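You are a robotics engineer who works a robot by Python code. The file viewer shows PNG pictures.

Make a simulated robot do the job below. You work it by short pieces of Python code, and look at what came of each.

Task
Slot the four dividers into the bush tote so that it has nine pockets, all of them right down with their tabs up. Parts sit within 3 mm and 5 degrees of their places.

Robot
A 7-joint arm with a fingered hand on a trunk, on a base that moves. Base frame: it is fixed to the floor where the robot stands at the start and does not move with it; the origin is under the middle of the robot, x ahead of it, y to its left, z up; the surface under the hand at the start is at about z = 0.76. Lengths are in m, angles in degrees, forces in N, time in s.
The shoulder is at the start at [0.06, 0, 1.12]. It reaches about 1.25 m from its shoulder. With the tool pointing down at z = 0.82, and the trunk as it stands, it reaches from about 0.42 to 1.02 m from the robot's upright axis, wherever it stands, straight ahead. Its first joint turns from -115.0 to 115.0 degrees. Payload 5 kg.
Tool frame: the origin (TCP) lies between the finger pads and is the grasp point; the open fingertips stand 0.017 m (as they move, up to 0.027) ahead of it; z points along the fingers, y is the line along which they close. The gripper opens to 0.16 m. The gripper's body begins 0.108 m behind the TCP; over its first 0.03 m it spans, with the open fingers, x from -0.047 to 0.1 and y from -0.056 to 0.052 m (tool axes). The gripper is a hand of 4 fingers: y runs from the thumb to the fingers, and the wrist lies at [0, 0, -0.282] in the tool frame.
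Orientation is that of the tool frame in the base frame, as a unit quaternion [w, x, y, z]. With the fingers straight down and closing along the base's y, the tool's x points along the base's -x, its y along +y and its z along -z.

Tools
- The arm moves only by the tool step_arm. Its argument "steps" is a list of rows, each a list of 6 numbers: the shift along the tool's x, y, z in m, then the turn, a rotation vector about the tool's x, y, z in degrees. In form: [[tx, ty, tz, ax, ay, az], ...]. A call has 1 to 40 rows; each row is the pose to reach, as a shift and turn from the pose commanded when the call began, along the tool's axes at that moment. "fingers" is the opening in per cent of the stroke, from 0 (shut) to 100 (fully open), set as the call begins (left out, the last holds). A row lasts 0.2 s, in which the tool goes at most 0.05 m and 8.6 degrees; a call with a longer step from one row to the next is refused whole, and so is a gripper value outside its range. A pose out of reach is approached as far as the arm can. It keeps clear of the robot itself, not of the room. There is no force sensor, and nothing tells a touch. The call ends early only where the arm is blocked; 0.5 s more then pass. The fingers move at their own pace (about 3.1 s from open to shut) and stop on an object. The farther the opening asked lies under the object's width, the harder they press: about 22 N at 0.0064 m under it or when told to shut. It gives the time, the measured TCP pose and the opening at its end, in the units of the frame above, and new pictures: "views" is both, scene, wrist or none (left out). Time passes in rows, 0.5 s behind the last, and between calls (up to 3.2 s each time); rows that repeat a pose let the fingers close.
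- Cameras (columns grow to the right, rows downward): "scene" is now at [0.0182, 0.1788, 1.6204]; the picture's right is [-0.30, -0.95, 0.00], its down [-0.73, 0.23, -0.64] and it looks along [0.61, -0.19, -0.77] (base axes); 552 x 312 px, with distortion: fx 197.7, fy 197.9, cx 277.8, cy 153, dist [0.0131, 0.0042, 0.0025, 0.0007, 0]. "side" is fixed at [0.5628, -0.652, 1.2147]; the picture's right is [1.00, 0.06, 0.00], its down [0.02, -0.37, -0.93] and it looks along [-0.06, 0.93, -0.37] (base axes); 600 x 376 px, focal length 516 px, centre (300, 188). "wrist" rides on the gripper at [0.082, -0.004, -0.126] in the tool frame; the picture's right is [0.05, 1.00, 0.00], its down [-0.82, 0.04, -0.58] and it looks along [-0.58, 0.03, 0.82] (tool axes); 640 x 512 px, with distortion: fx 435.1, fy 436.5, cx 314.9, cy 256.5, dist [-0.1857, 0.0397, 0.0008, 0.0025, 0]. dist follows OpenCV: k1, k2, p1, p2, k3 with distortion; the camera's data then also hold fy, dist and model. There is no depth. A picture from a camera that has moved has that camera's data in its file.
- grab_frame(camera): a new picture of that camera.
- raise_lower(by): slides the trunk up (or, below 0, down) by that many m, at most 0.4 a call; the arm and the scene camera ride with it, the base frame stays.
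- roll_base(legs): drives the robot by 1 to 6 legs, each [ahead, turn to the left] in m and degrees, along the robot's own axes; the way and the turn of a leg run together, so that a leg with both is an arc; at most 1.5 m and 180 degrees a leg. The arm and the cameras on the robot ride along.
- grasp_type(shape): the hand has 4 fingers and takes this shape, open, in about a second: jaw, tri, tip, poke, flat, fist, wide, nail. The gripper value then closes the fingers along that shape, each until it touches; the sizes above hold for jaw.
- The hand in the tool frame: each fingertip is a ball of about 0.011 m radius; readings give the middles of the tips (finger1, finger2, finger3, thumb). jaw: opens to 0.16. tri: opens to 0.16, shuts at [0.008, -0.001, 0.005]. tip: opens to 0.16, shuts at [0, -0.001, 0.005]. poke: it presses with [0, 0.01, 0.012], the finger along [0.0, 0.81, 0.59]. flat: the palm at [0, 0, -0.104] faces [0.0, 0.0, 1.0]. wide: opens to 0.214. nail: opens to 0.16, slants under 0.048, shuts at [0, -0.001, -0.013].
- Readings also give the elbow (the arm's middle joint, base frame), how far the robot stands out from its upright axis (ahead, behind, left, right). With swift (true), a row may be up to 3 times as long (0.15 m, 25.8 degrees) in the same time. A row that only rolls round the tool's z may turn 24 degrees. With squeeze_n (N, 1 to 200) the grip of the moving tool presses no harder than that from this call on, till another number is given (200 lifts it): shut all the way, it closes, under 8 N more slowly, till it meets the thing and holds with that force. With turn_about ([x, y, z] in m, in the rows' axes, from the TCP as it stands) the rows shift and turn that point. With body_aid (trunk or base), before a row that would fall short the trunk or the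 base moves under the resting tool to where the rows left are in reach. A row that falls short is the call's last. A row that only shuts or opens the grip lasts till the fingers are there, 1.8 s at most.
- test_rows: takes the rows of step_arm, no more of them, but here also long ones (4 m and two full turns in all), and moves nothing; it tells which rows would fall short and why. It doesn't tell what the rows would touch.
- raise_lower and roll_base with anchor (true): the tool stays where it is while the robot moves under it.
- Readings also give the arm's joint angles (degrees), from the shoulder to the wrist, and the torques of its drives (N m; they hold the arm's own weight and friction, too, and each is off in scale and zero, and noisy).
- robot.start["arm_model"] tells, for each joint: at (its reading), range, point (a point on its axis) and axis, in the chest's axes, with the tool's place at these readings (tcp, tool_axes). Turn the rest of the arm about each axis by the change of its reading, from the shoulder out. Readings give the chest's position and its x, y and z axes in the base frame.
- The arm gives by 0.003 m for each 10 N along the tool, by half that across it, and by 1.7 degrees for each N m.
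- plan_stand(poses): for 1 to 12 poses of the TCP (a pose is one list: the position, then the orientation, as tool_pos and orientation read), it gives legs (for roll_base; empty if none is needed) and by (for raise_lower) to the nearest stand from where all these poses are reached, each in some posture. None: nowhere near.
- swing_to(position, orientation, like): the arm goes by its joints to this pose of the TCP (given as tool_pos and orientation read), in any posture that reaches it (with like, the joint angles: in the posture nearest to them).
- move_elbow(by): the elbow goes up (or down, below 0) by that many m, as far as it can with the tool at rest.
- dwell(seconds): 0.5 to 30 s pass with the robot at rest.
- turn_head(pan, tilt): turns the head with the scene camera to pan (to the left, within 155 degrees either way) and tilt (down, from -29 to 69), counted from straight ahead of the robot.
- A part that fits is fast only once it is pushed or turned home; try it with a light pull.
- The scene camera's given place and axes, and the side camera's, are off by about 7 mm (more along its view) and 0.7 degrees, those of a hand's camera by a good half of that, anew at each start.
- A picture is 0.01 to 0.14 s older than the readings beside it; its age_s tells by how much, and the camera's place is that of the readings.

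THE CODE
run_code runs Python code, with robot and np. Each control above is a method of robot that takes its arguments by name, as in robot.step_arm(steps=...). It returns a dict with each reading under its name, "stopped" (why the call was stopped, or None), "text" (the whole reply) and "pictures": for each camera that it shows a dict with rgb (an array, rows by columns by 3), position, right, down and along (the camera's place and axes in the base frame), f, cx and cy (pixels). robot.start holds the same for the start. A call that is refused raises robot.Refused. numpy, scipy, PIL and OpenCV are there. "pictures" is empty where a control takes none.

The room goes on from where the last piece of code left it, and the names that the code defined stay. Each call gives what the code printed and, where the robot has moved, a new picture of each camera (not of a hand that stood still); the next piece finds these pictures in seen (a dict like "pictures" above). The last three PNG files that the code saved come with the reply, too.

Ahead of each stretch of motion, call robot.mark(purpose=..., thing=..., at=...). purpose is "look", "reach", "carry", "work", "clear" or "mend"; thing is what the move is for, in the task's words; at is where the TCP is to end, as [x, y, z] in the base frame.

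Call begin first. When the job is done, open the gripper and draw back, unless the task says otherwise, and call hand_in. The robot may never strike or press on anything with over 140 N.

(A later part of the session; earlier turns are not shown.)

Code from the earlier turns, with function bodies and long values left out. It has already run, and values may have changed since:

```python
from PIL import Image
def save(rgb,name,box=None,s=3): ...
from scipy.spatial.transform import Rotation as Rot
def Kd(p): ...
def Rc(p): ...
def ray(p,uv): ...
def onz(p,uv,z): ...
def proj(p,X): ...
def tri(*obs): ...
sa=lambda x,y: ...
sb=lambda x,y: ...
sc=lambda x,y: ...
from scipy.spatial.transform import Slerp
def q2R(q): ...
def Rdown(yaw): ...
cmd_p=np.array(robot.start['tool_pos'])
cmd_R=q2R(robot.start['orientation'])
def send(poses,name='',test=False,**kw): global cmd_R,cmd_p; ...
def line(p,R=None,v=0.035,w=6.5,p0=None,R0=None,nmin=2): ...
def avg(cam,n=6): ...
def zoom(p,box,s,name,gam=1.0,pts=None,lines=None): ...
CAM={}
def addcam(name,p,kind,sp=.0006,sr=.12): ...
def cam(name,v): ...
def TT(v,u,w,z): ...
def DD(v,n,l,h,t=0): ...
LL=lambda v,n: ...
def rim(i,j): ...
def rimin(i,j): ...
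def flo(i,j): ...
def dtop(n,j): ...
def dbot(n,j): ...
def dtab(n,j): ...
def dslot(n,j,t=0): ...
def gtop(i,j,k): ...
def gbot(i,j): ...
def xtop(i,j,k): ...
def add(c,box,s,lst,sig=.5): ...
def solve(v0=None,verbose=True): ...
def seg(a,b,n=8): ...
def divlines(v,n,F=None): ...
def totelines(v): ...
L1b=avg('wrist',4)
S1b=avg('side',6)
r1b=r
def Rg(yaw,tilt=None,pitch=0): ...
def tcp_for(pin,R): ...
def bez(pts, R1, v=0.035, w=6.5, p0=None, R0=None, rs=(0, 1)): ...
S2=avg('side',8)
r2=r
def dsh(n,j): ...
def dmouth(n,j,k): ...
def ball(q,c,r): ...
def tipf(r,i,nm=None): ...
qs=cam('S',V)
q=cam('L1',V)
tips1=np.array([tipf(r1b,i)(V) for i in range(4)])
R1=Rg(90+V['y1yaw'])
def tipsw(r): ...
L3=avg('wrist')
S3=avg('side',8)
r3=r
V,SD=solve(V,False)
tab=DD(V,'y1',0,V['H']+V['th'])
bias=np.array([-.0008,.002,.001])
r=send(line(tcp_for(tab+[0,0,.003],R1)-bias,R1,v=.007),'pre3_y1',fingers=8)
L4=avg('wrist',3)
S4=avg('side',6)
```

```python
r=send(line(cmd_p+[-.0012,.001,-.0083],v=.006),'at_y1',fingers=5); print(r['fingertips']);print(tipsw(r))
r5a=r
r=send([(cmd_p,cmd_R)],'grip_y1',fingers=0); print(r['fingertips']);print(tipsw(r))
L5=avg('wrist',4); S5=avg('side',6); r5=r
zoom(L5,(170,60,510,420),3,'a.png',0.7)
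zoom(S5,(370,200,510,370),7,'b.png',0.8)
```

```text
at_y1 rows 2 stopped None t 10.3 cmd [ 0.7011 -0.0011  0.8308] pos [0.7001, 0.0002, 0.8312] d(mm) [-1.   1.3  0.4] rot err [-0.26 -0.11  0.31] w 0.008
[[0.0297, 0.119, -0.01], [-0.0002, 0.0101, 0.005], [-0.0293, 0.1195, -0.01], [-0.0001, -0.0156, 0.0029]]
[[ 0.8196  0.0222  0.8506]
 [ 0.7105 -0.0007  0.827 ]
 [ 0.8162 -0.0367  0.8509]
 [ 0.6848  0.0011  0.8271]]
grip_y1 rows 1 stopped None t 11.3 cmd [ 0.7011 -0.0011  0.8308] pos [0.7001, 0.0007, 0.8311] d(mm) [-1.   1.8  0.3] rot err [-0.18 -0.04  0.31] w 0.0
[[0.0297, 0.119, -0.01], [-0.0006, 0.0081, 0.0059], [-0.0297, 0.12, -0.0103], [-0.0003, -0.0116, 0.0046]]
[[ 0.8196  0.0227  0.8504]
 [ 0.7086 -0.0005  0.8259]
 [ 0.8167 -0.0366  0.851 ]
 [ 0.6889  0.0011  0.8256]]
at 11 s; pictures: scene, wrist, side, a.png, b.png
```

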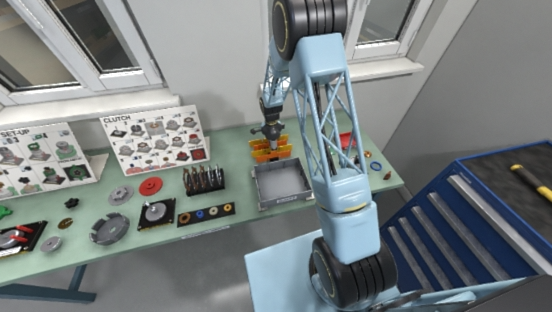

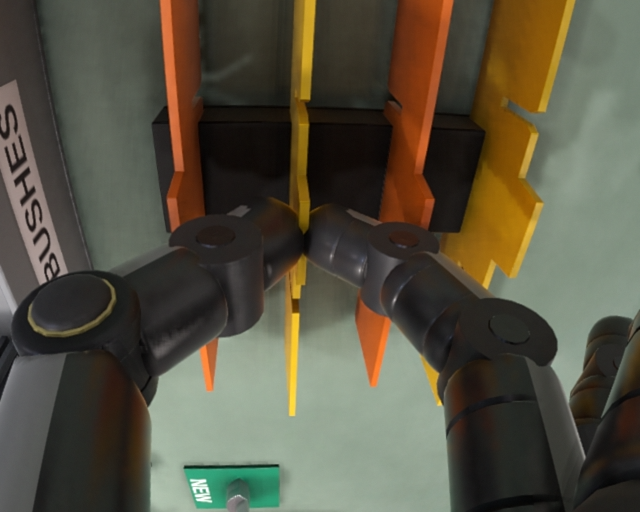

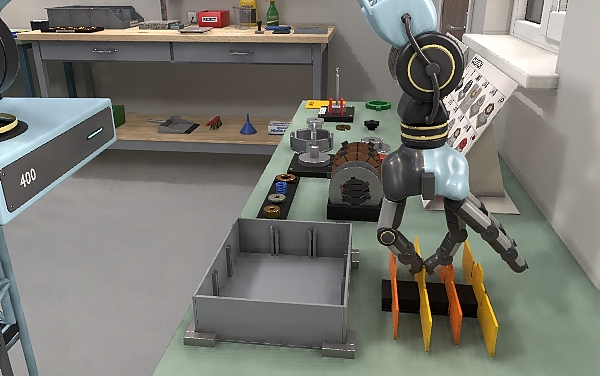

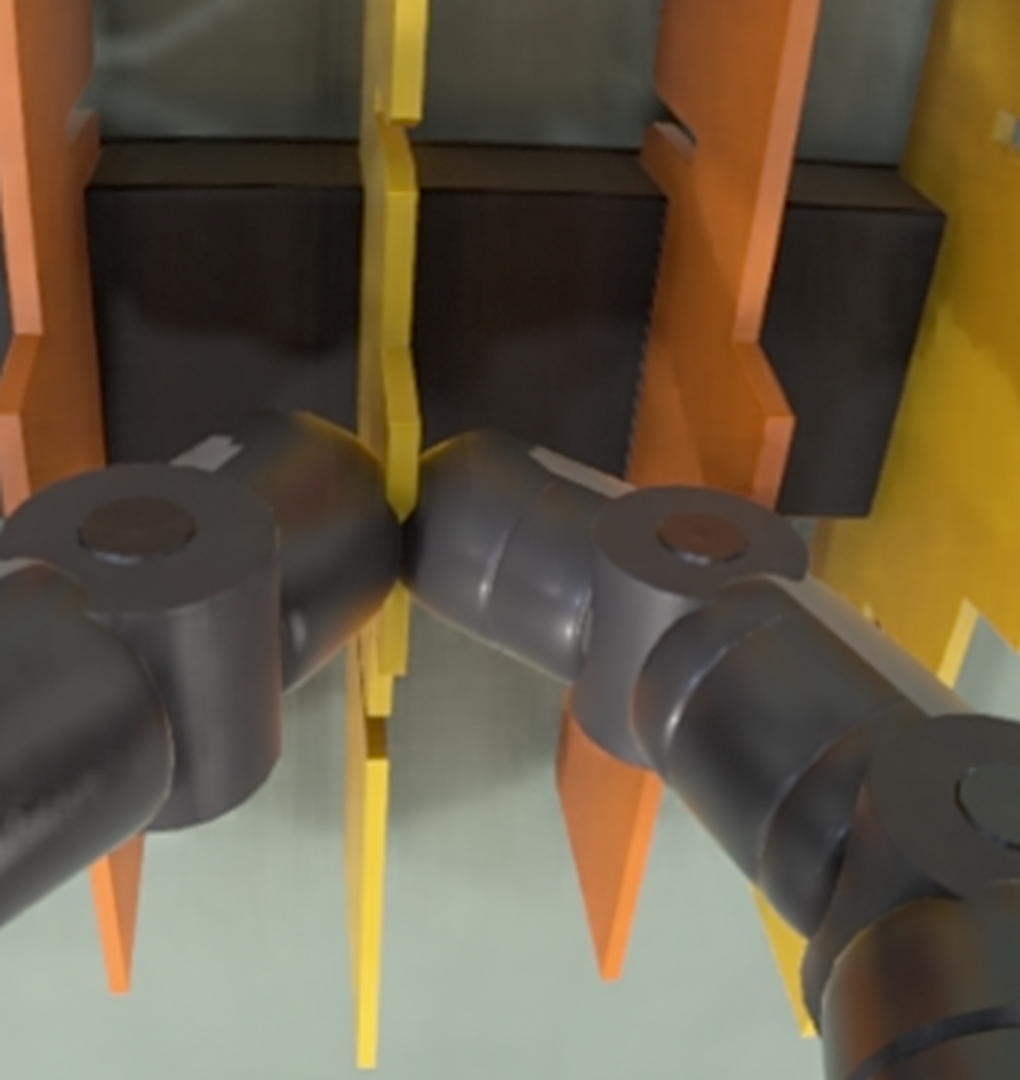

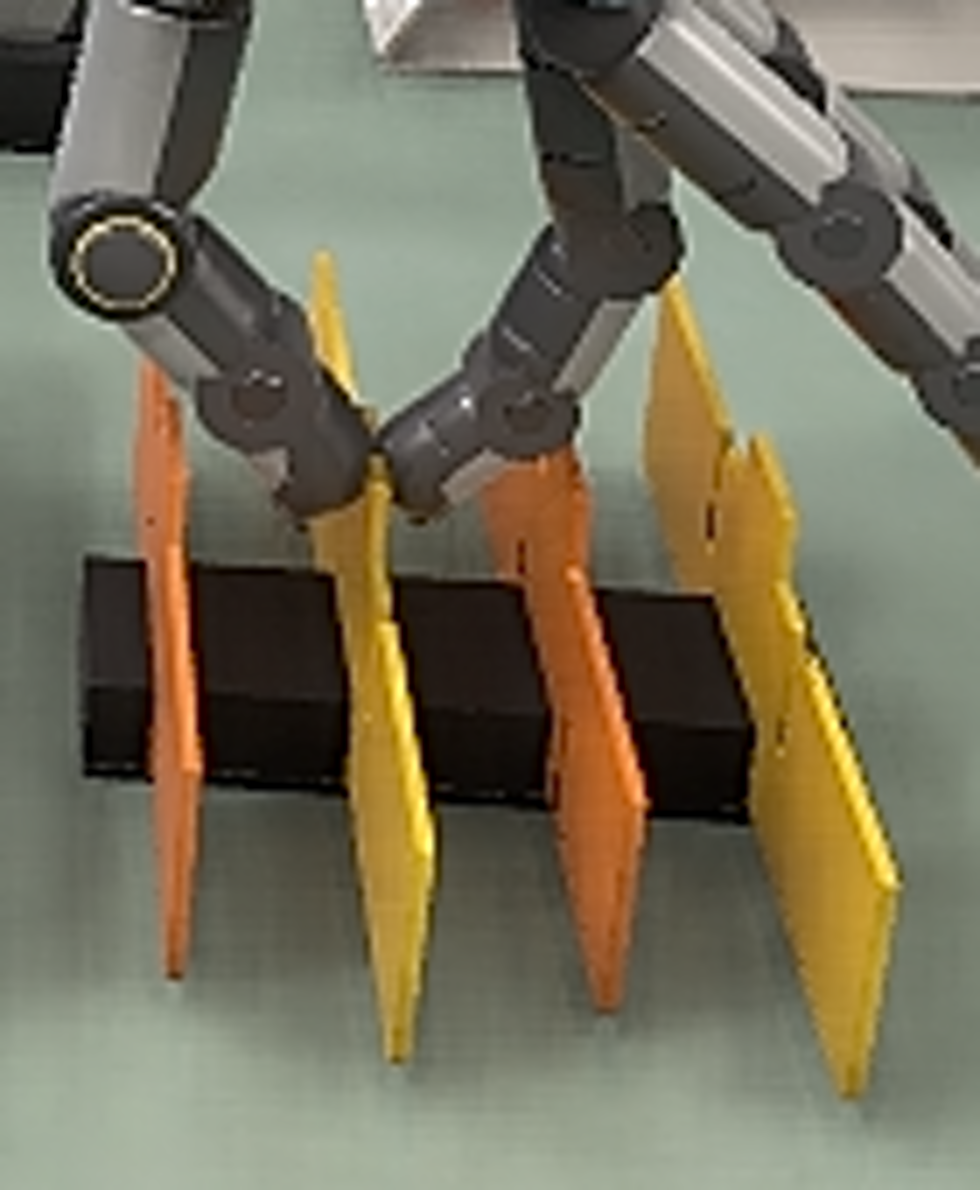

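```python
addcam('L5',L5,'w')
add('L5',(170,60),3,[(dsh('o1',1),27,334),(dtab('o1',1),8,414),(dsh('o2',1),747,341),(dtab('o2',1),780,418),(dtop('o2',-1),608,980),(dtop('o1',-1),119,993),(dtop('y2',-1),809,1036)],.4)
V,SD=solve(V,False)
q=cam('L5',V);qs=cam('S',V);t5=tipsw(r5)
dl=sum([divlines(V,n) for n in['y1']],[])
zoom(L5,(230,130,380,330),6,'a.png',0.6,lines=[proj(q,l) for l in dl]+[ball(q,t5[1],.011),ball(q,t5[3],.011)],pts=proj(q,t5[[1,3]]))
zoom(S5,(390,230,460,300),14,'b.png',0.7,lines=[proj(qs,l) for l in dl]+[ball(qs,t5[1],.011),ball(qs,t5[3],.011)],pts=proj(qs,t5[[1,3]]))
zoom(S5,(390,230,460,300),14,'c.png',0.7)
print({k:round(float(V[k]),4) for k in V if k.startswith('L5') or k in['zb','zr','zf','y1x','y1y','y1yaw','tx','ty','wp0','wp1','wp2']})
```

```text
{'tx': 0.4959, 'ty': 0.0147, 'zr': 0.8328, 'zf': 0.7672, 'zb': 0.77, 'y1x': 0.6999, 'y1y': 0.0001, 'y1yaw': -3.9907, 'wp0': 0.0041, 'wp1': 0.0005, 'wp2': 0.0084, 'L5_p0': 0.0, 'L5_r0': -0.0975, 'L5_p1': -0.0003, 'L5_r1': -0.0514, 'L5_p2': 0.0001, 'L5_r2': 0.0769}
at 11 s; pictures: a.png, b.png, c.png
```

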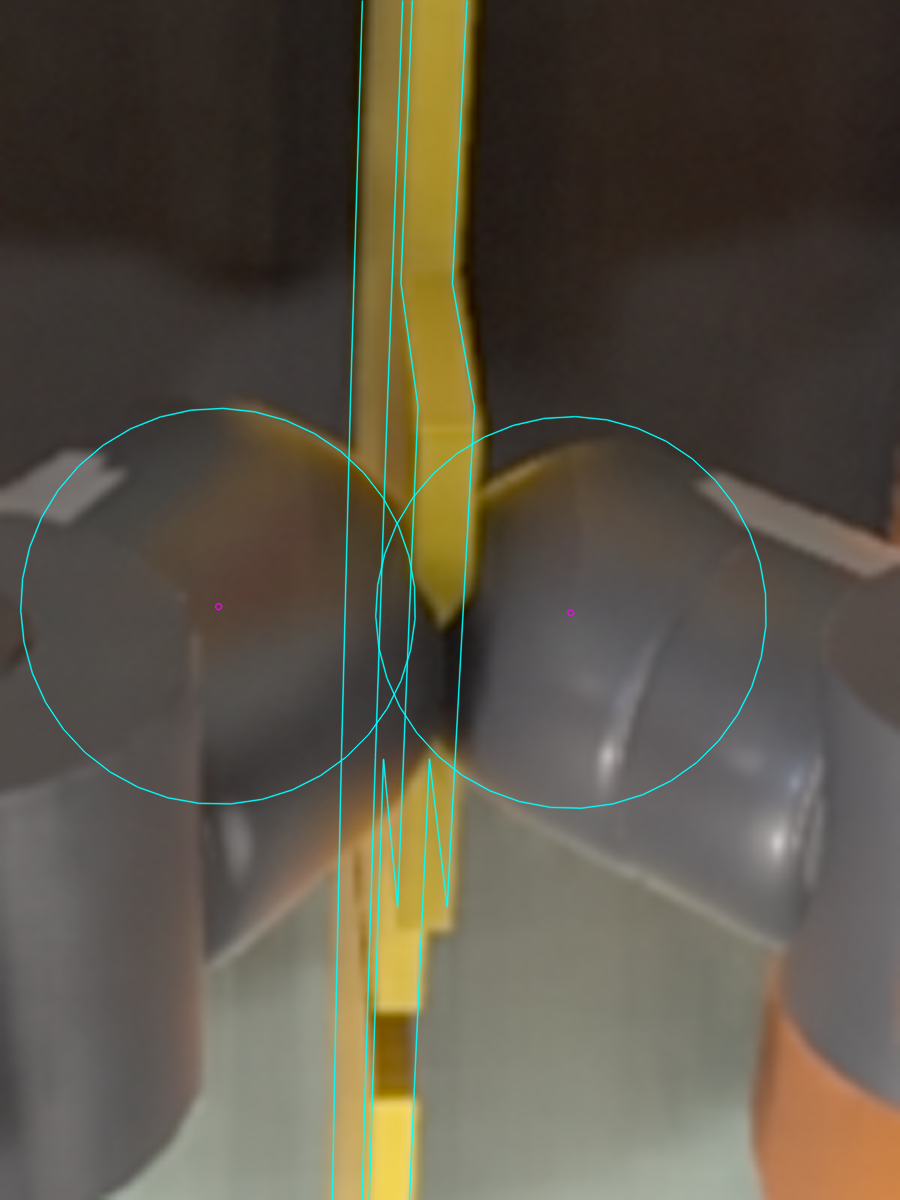

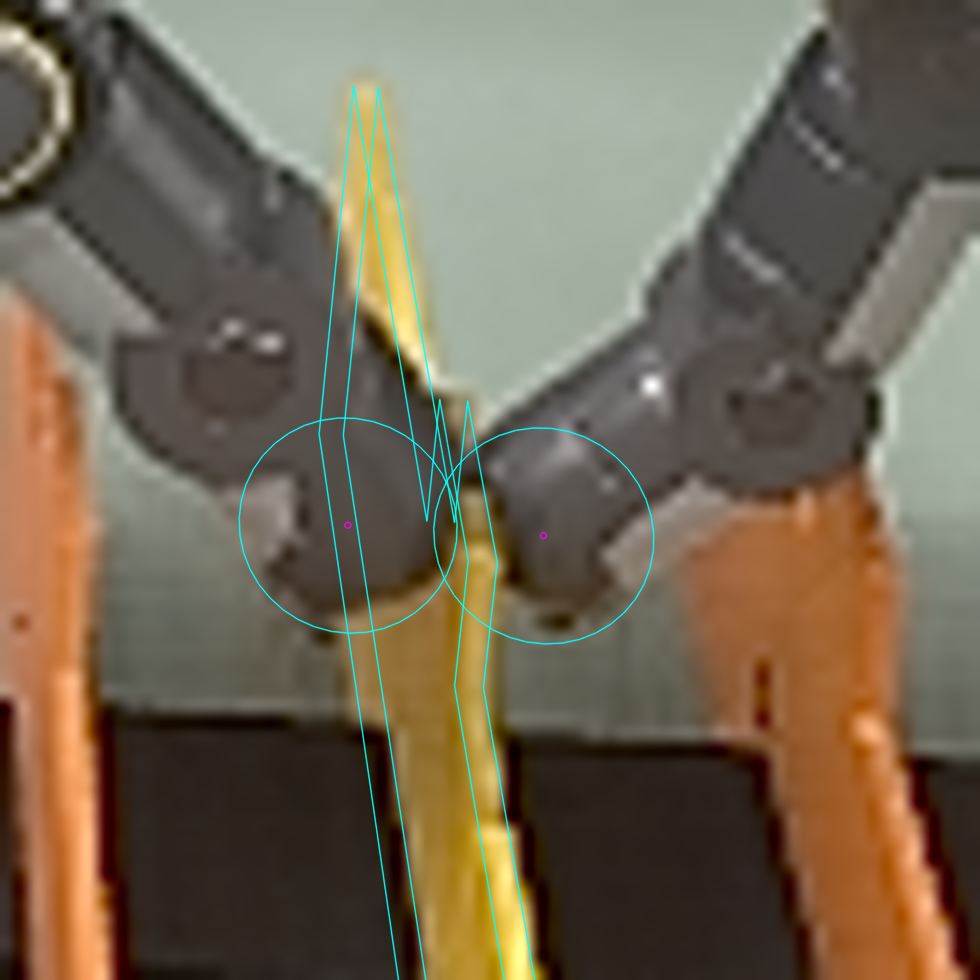

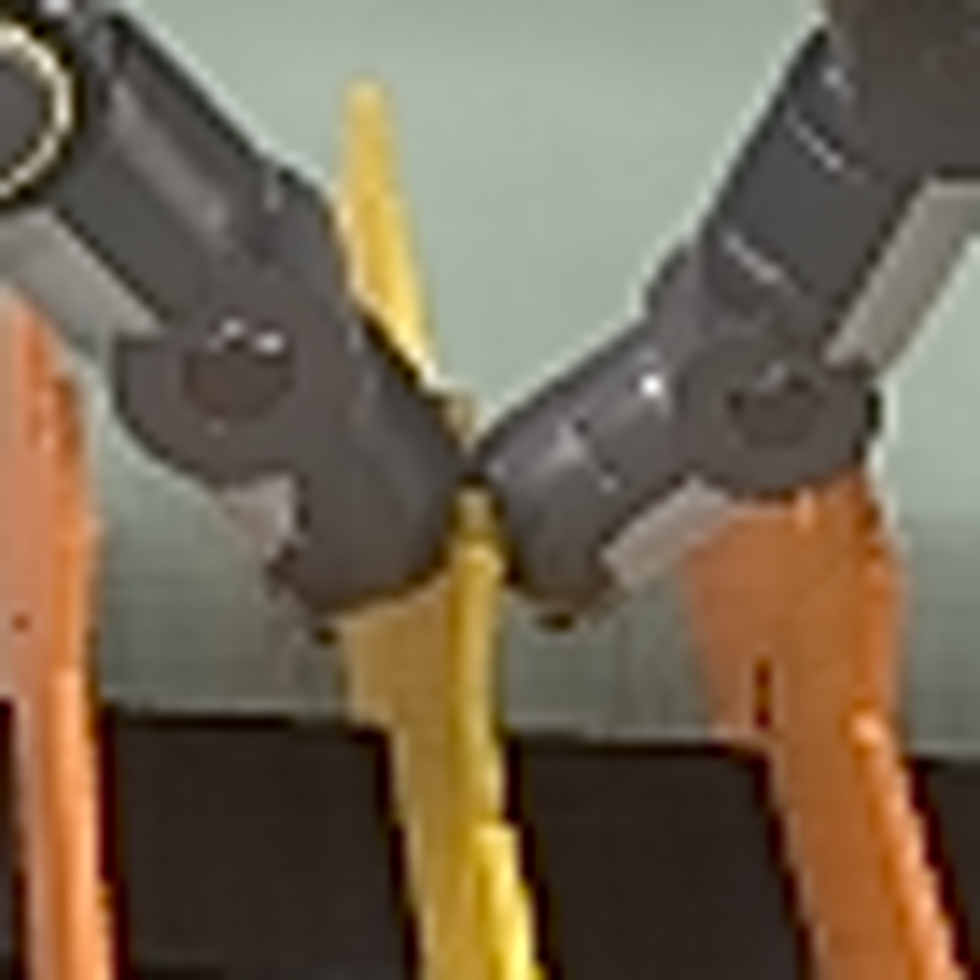

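```python
tgt=TT(V,V['gu'],0,.836)
robot.mark(purpose='carry',thing='first yellow divider',at=[float(x) for x in tgt])
r=send(line(cmd_p+[0,0,.016],v=.008),'lift_y1'); print(r['fingertips'])
L6=avg('wrist',4); S6=avg('side',6); r6=r
a=zoom(L5,(230,40,380,440),3,None,0.6);b=zoom(L6,(230,40,380,440),3,None,0.6)
Image.fromarray(np.hstack([a,b])).save('a.png')
zoom(S6,(370,200,510,370),7,'b.png',0.8)
```

```text
lift_y1 rows 3 stopped None t 12.4 cmd [ 0.7011 -0.0011  0.8468] pos [0.7003, -0.0003, 0.8485] d(mm) [-0.8  0.8  1.7] rot err [-0.18 -0.04  0.31] w 0.0
[[0.0295, 0.0992, 0.0027], [-0.0001, 0.0096, 0.0062], [-0.0301, 0.0978, 0.0026], [-0.0002, -0.0107, 0.0028]]
at 12 s; pictures: scene, wrist, side, a.png, b.png
```

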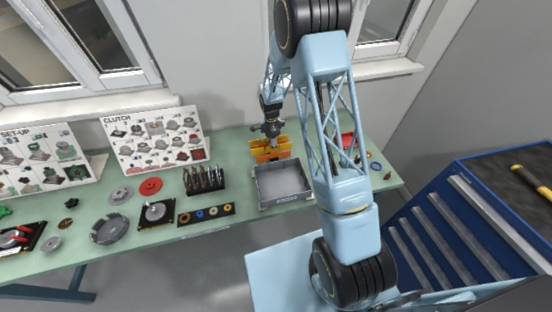

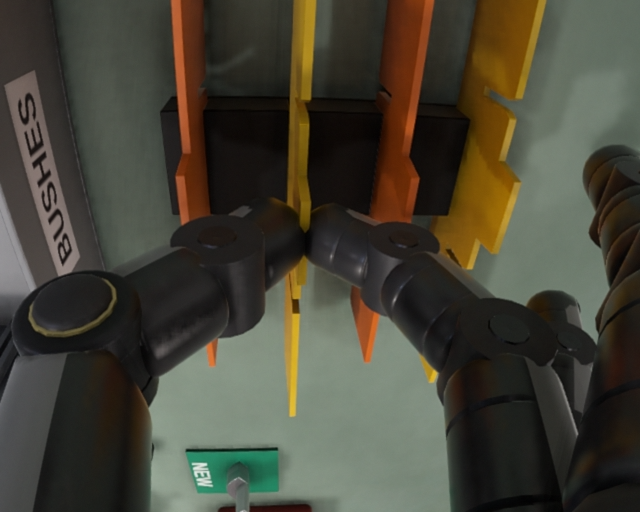

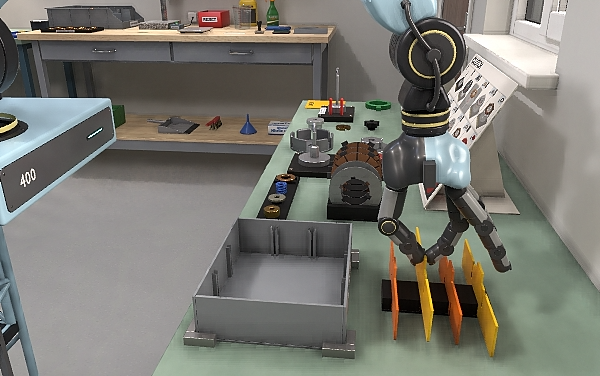

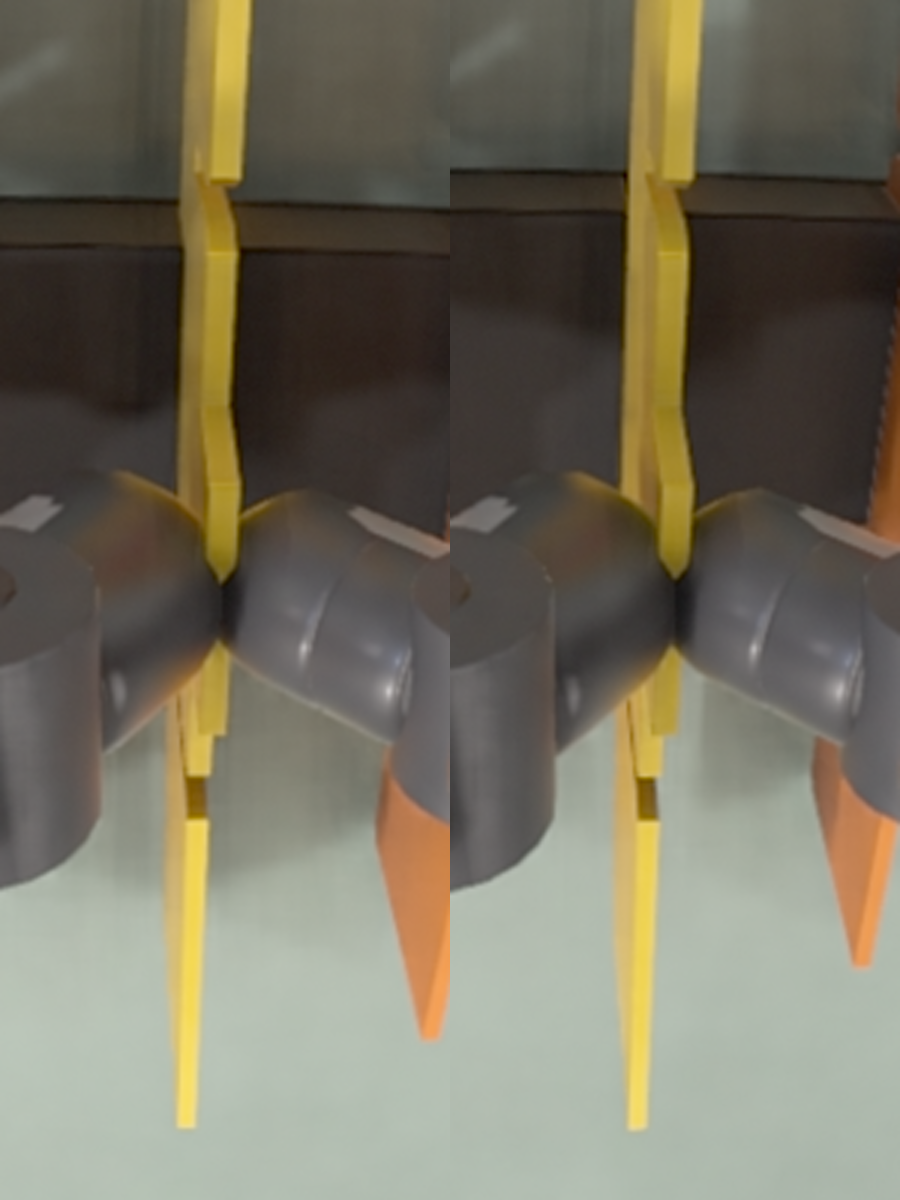

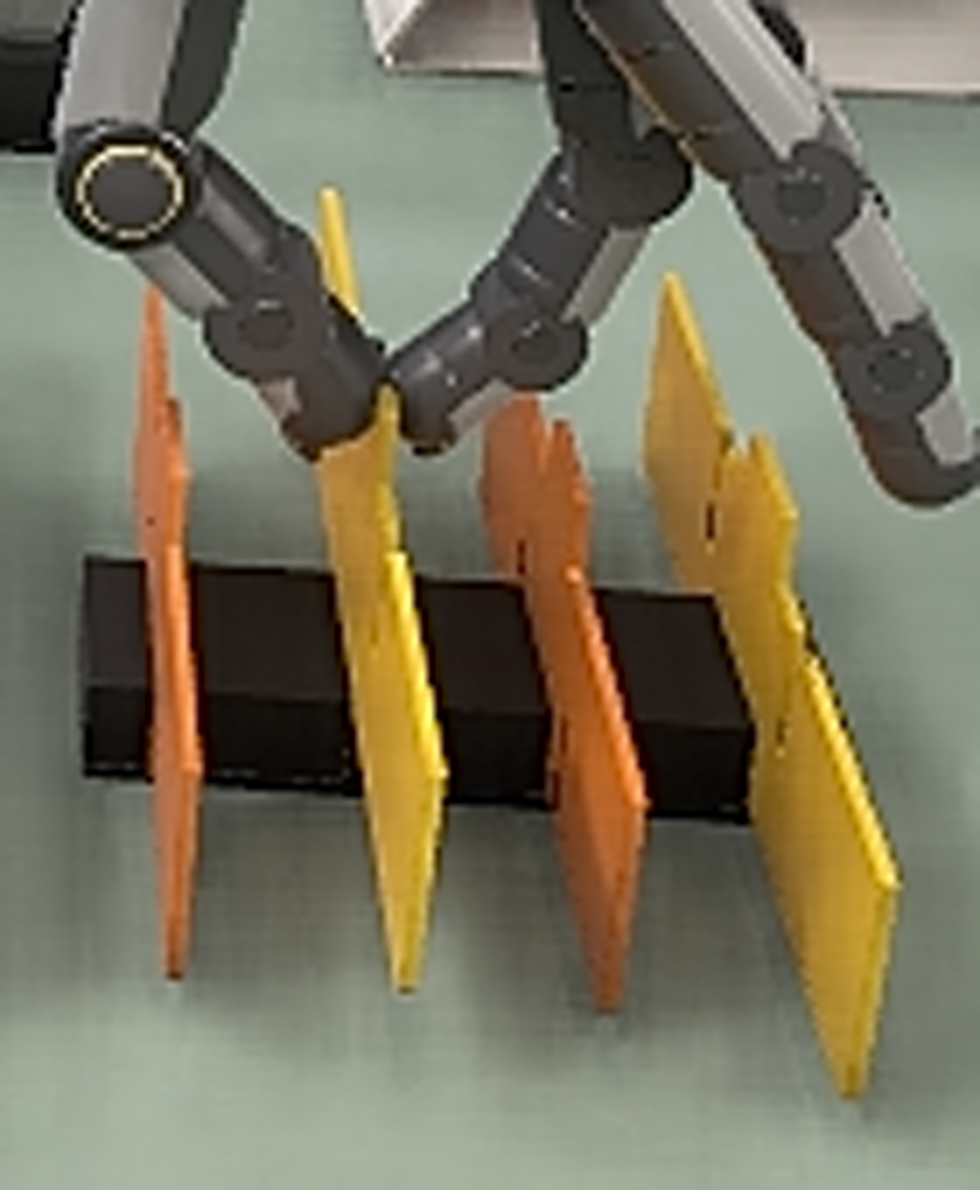

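```python
def poly(pts,R1=None,v=0.03,w=6.5,rad=0.03,rs=(0,1),p0=None,R0=None,ease=.5):
    # polyline with rounded corners from the commanded pose
    p0=cmd_p if p0 is None else p0; R0=cmd_R if R0 is None else R0; R1=R0 if R1 is None else R1
    C=[np.array(p0,float)]+[np.array(p,float) for p in pts]; B=[C[0]]
    rad=np.broadcast_to(rad,(max(1,len(C)-2),))
    for k,(a,b,c) in enumerate(zip(C[:-2],C[1:-1],C[2:])):
        la,lc=np.linalg.norm(a-b),np.linalg.norm(c-b); ra=min(rad[k],la*(.9 if k==0 else .5)); rc=min(rad[k],lc*(.9 if k==len(C)-3 else .5))
        s,e=b+(a-b)/la*ra,b+(c-b)/lc*rc
        for t in np.linspace(0,1,20): B.append((1-t)**2*s+2*t*(1-t)*b+t*t*e)
    B.append(C[-1]);B=np.array(B)
    s=np.r_[0,np.cumsum(np.linalg.norm(np.diff(B,axis=0),axis=1))]
    a=np.degrees((R0.inv()*R1).magnitude())/(rs[1]-rs[0])
    n=max(3,int(np.ceil((1+ease/2)*max(s[-1]/v,a/w)))); sl=Slerp([0,1],Rot.concatenate([R0,R1])); out=[]
    for i in range(1,n+1):
        u=i/n; u=(1-ease)*u+ease*(3*u*u-2*u**3)
        out.append((np.array([np.interp(u*s[-1],s,B[:,k]) for k in range(3)]),sl(float(np.clip((u-rs[0])/(rs[1]-rs[0]),0,1)))))
    return out
print(V['tyaw'],V['y1yaw'])
g=TT(V,-V['gu'],0,0); bias=np.array([-.0005,.001,.0007])
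hov=np.array([g[0]+.0002,g[1]+.0006,0.8311+(V['zr']+.010-.771)])-bias
path=poly([cmd_p+[0,0,.075],[hov[0],hov[1],cmd_p[2]+.075],hov],Rg(90+V['tyaw']),v=.026,rad=[.02,.03],ease=.8)
print(np.array([p for p,R in path]))
robot.mark(purpose='carry',thing='first yellow divider',at=[float(g[0]),float(g[1]),0.828])
r=send(path,'hov_y1'); print(r['fingertips'])
L7=avg('wrist',6); S7=avg('side',8); r7=r
zoom(L7,(0,0,640,512),2,'a.png',0.7)
zoom(S7,(180,160,370,360),6,'b.png',0.8)
```

```text
-4.068941025806198 -3.990714609761924
[[ 0.7011 -0.0011  0.8526]
 [ 0.7011 -0.0011  0.8625]
 [ 0.7011 -0.0011  0.8761]
 [ 0.7011 -0.0011  0.8928]
 [ 0.6994 -0.001   0.9119]
 [ 0.682   0.0003  0.9218]
 [ 0.6591  0.002   0.9218]
 [ 0.6352  0.0038  0.9218]
 [ 0.6108  0.0056  0.9218]
 [ 0.5864  0.0075  0.9218]
 [ 0.5624  0.0093  0.9218]
 [ 0.5396  0.011   0.9218]
 [ 0.5182  0.0126  0.9218]
 [ 0.499   0.014   0.9218]
 [ 0.4824  0.0153  0.9209]
 [ 0.4699  0.0162  0.9161]
 [ 0.4647  0.0166  0.9079]
 [ 0.4643  0.0166  0.9022]]
hov_y1 rows 18 stopped None t 16.5 cmd [0.4643 0.0166 0.9022] pos [0.4636, 0.0183, 0.9032] d(mm) [-0.7  1.7  1. ] rot err [-0.25  0.21  0.25] w 0.0
[[0.0296, 0.094, 0.0039], [-0.0001, 0.0096, 0.0062], [-0.0306, 0.097, 0.0049], [-0.0002, -0.0107, 0.0028]]
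at 16 s; pictures: scene, wrist, side, a.png, b.png
```

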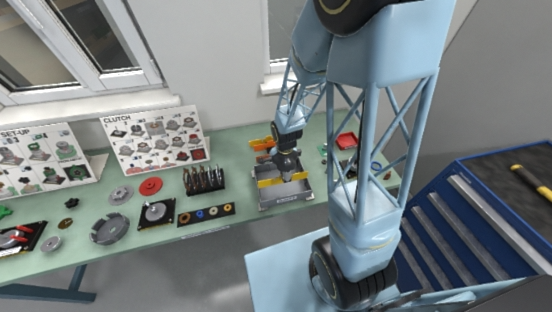

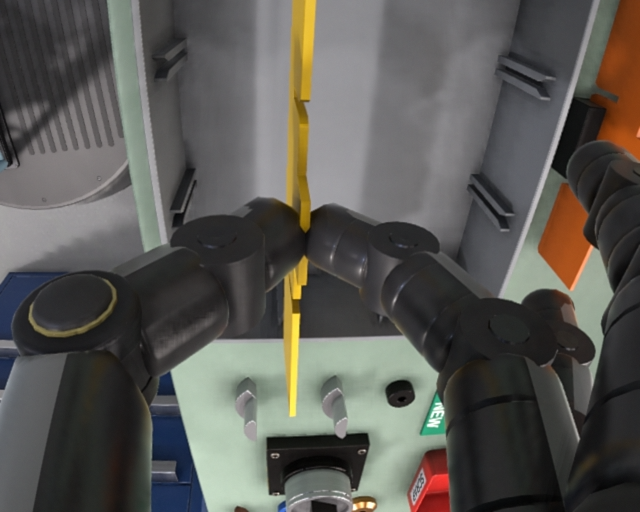

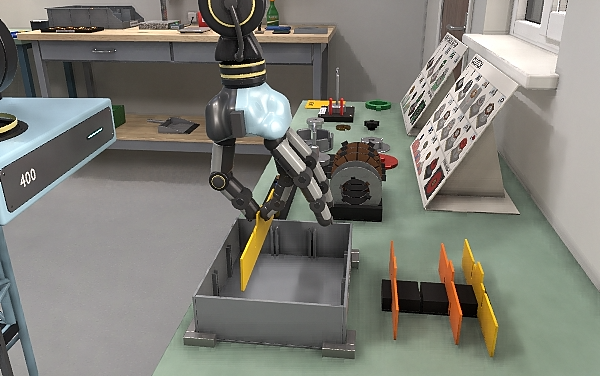

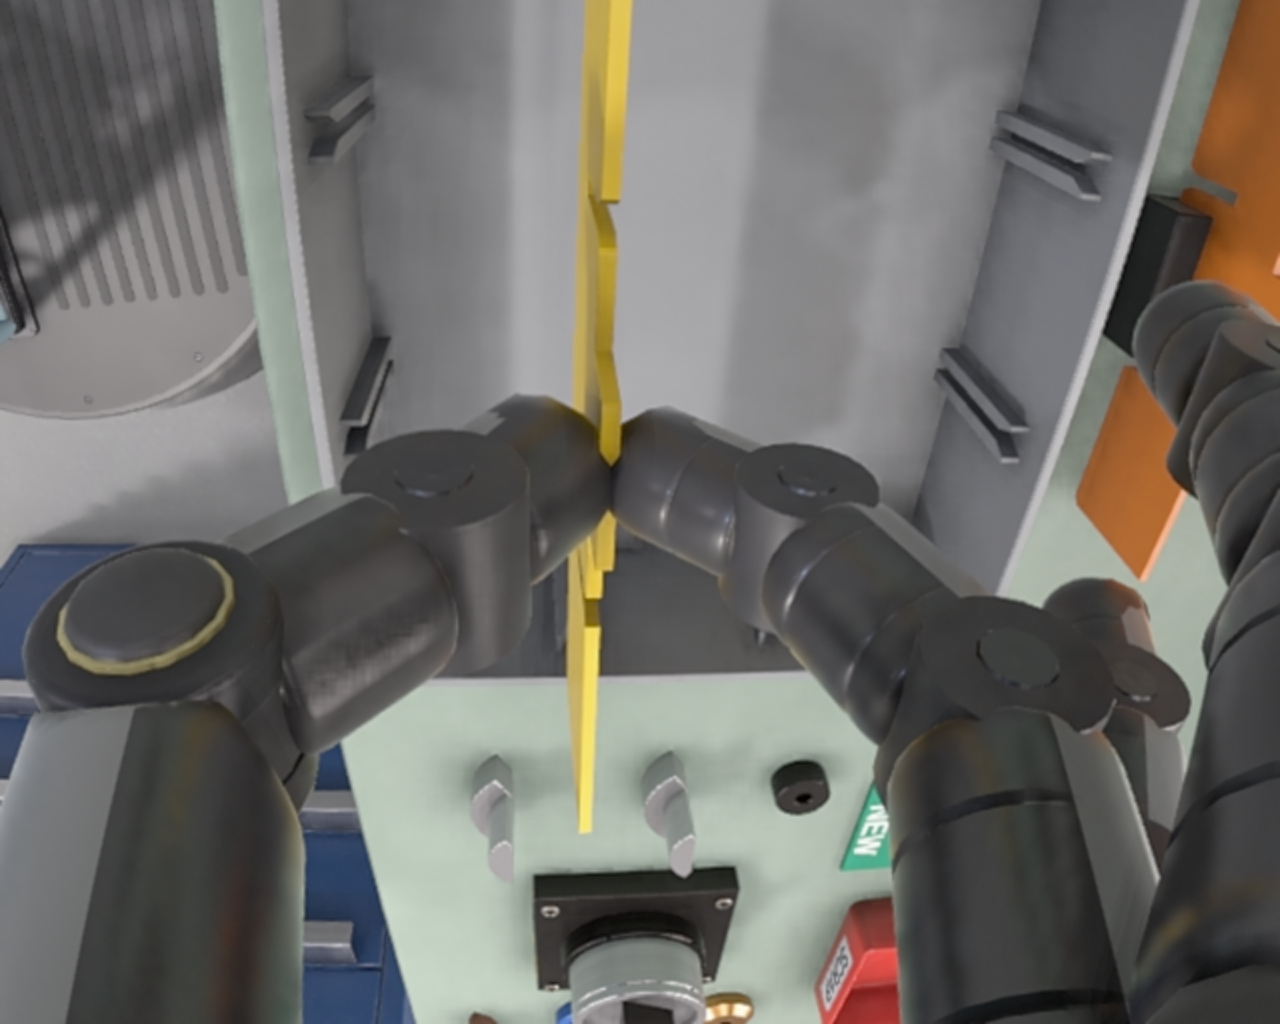

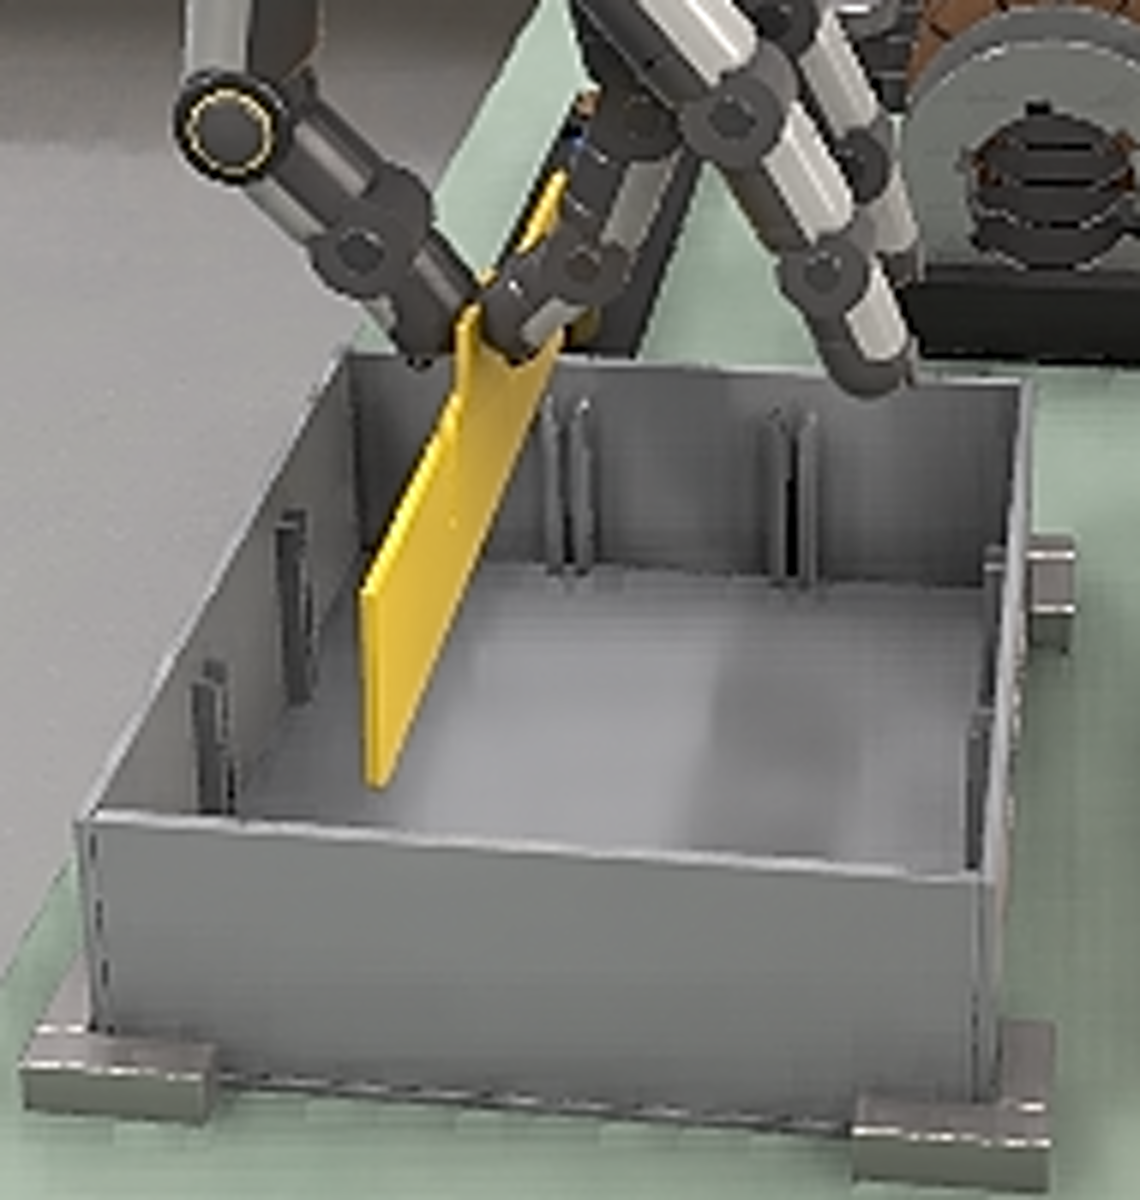

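```python
zoom(L7,(455,35,585,245),6,'a.png',0.7)
zoom(L7,(125,20,335,245),6,'b.png',0.7)
zoom(L7,(230,230,420,430),6,'c.png',0.5)
```

```text
at 16 s; pictures: a.png, b.png, c.png
```

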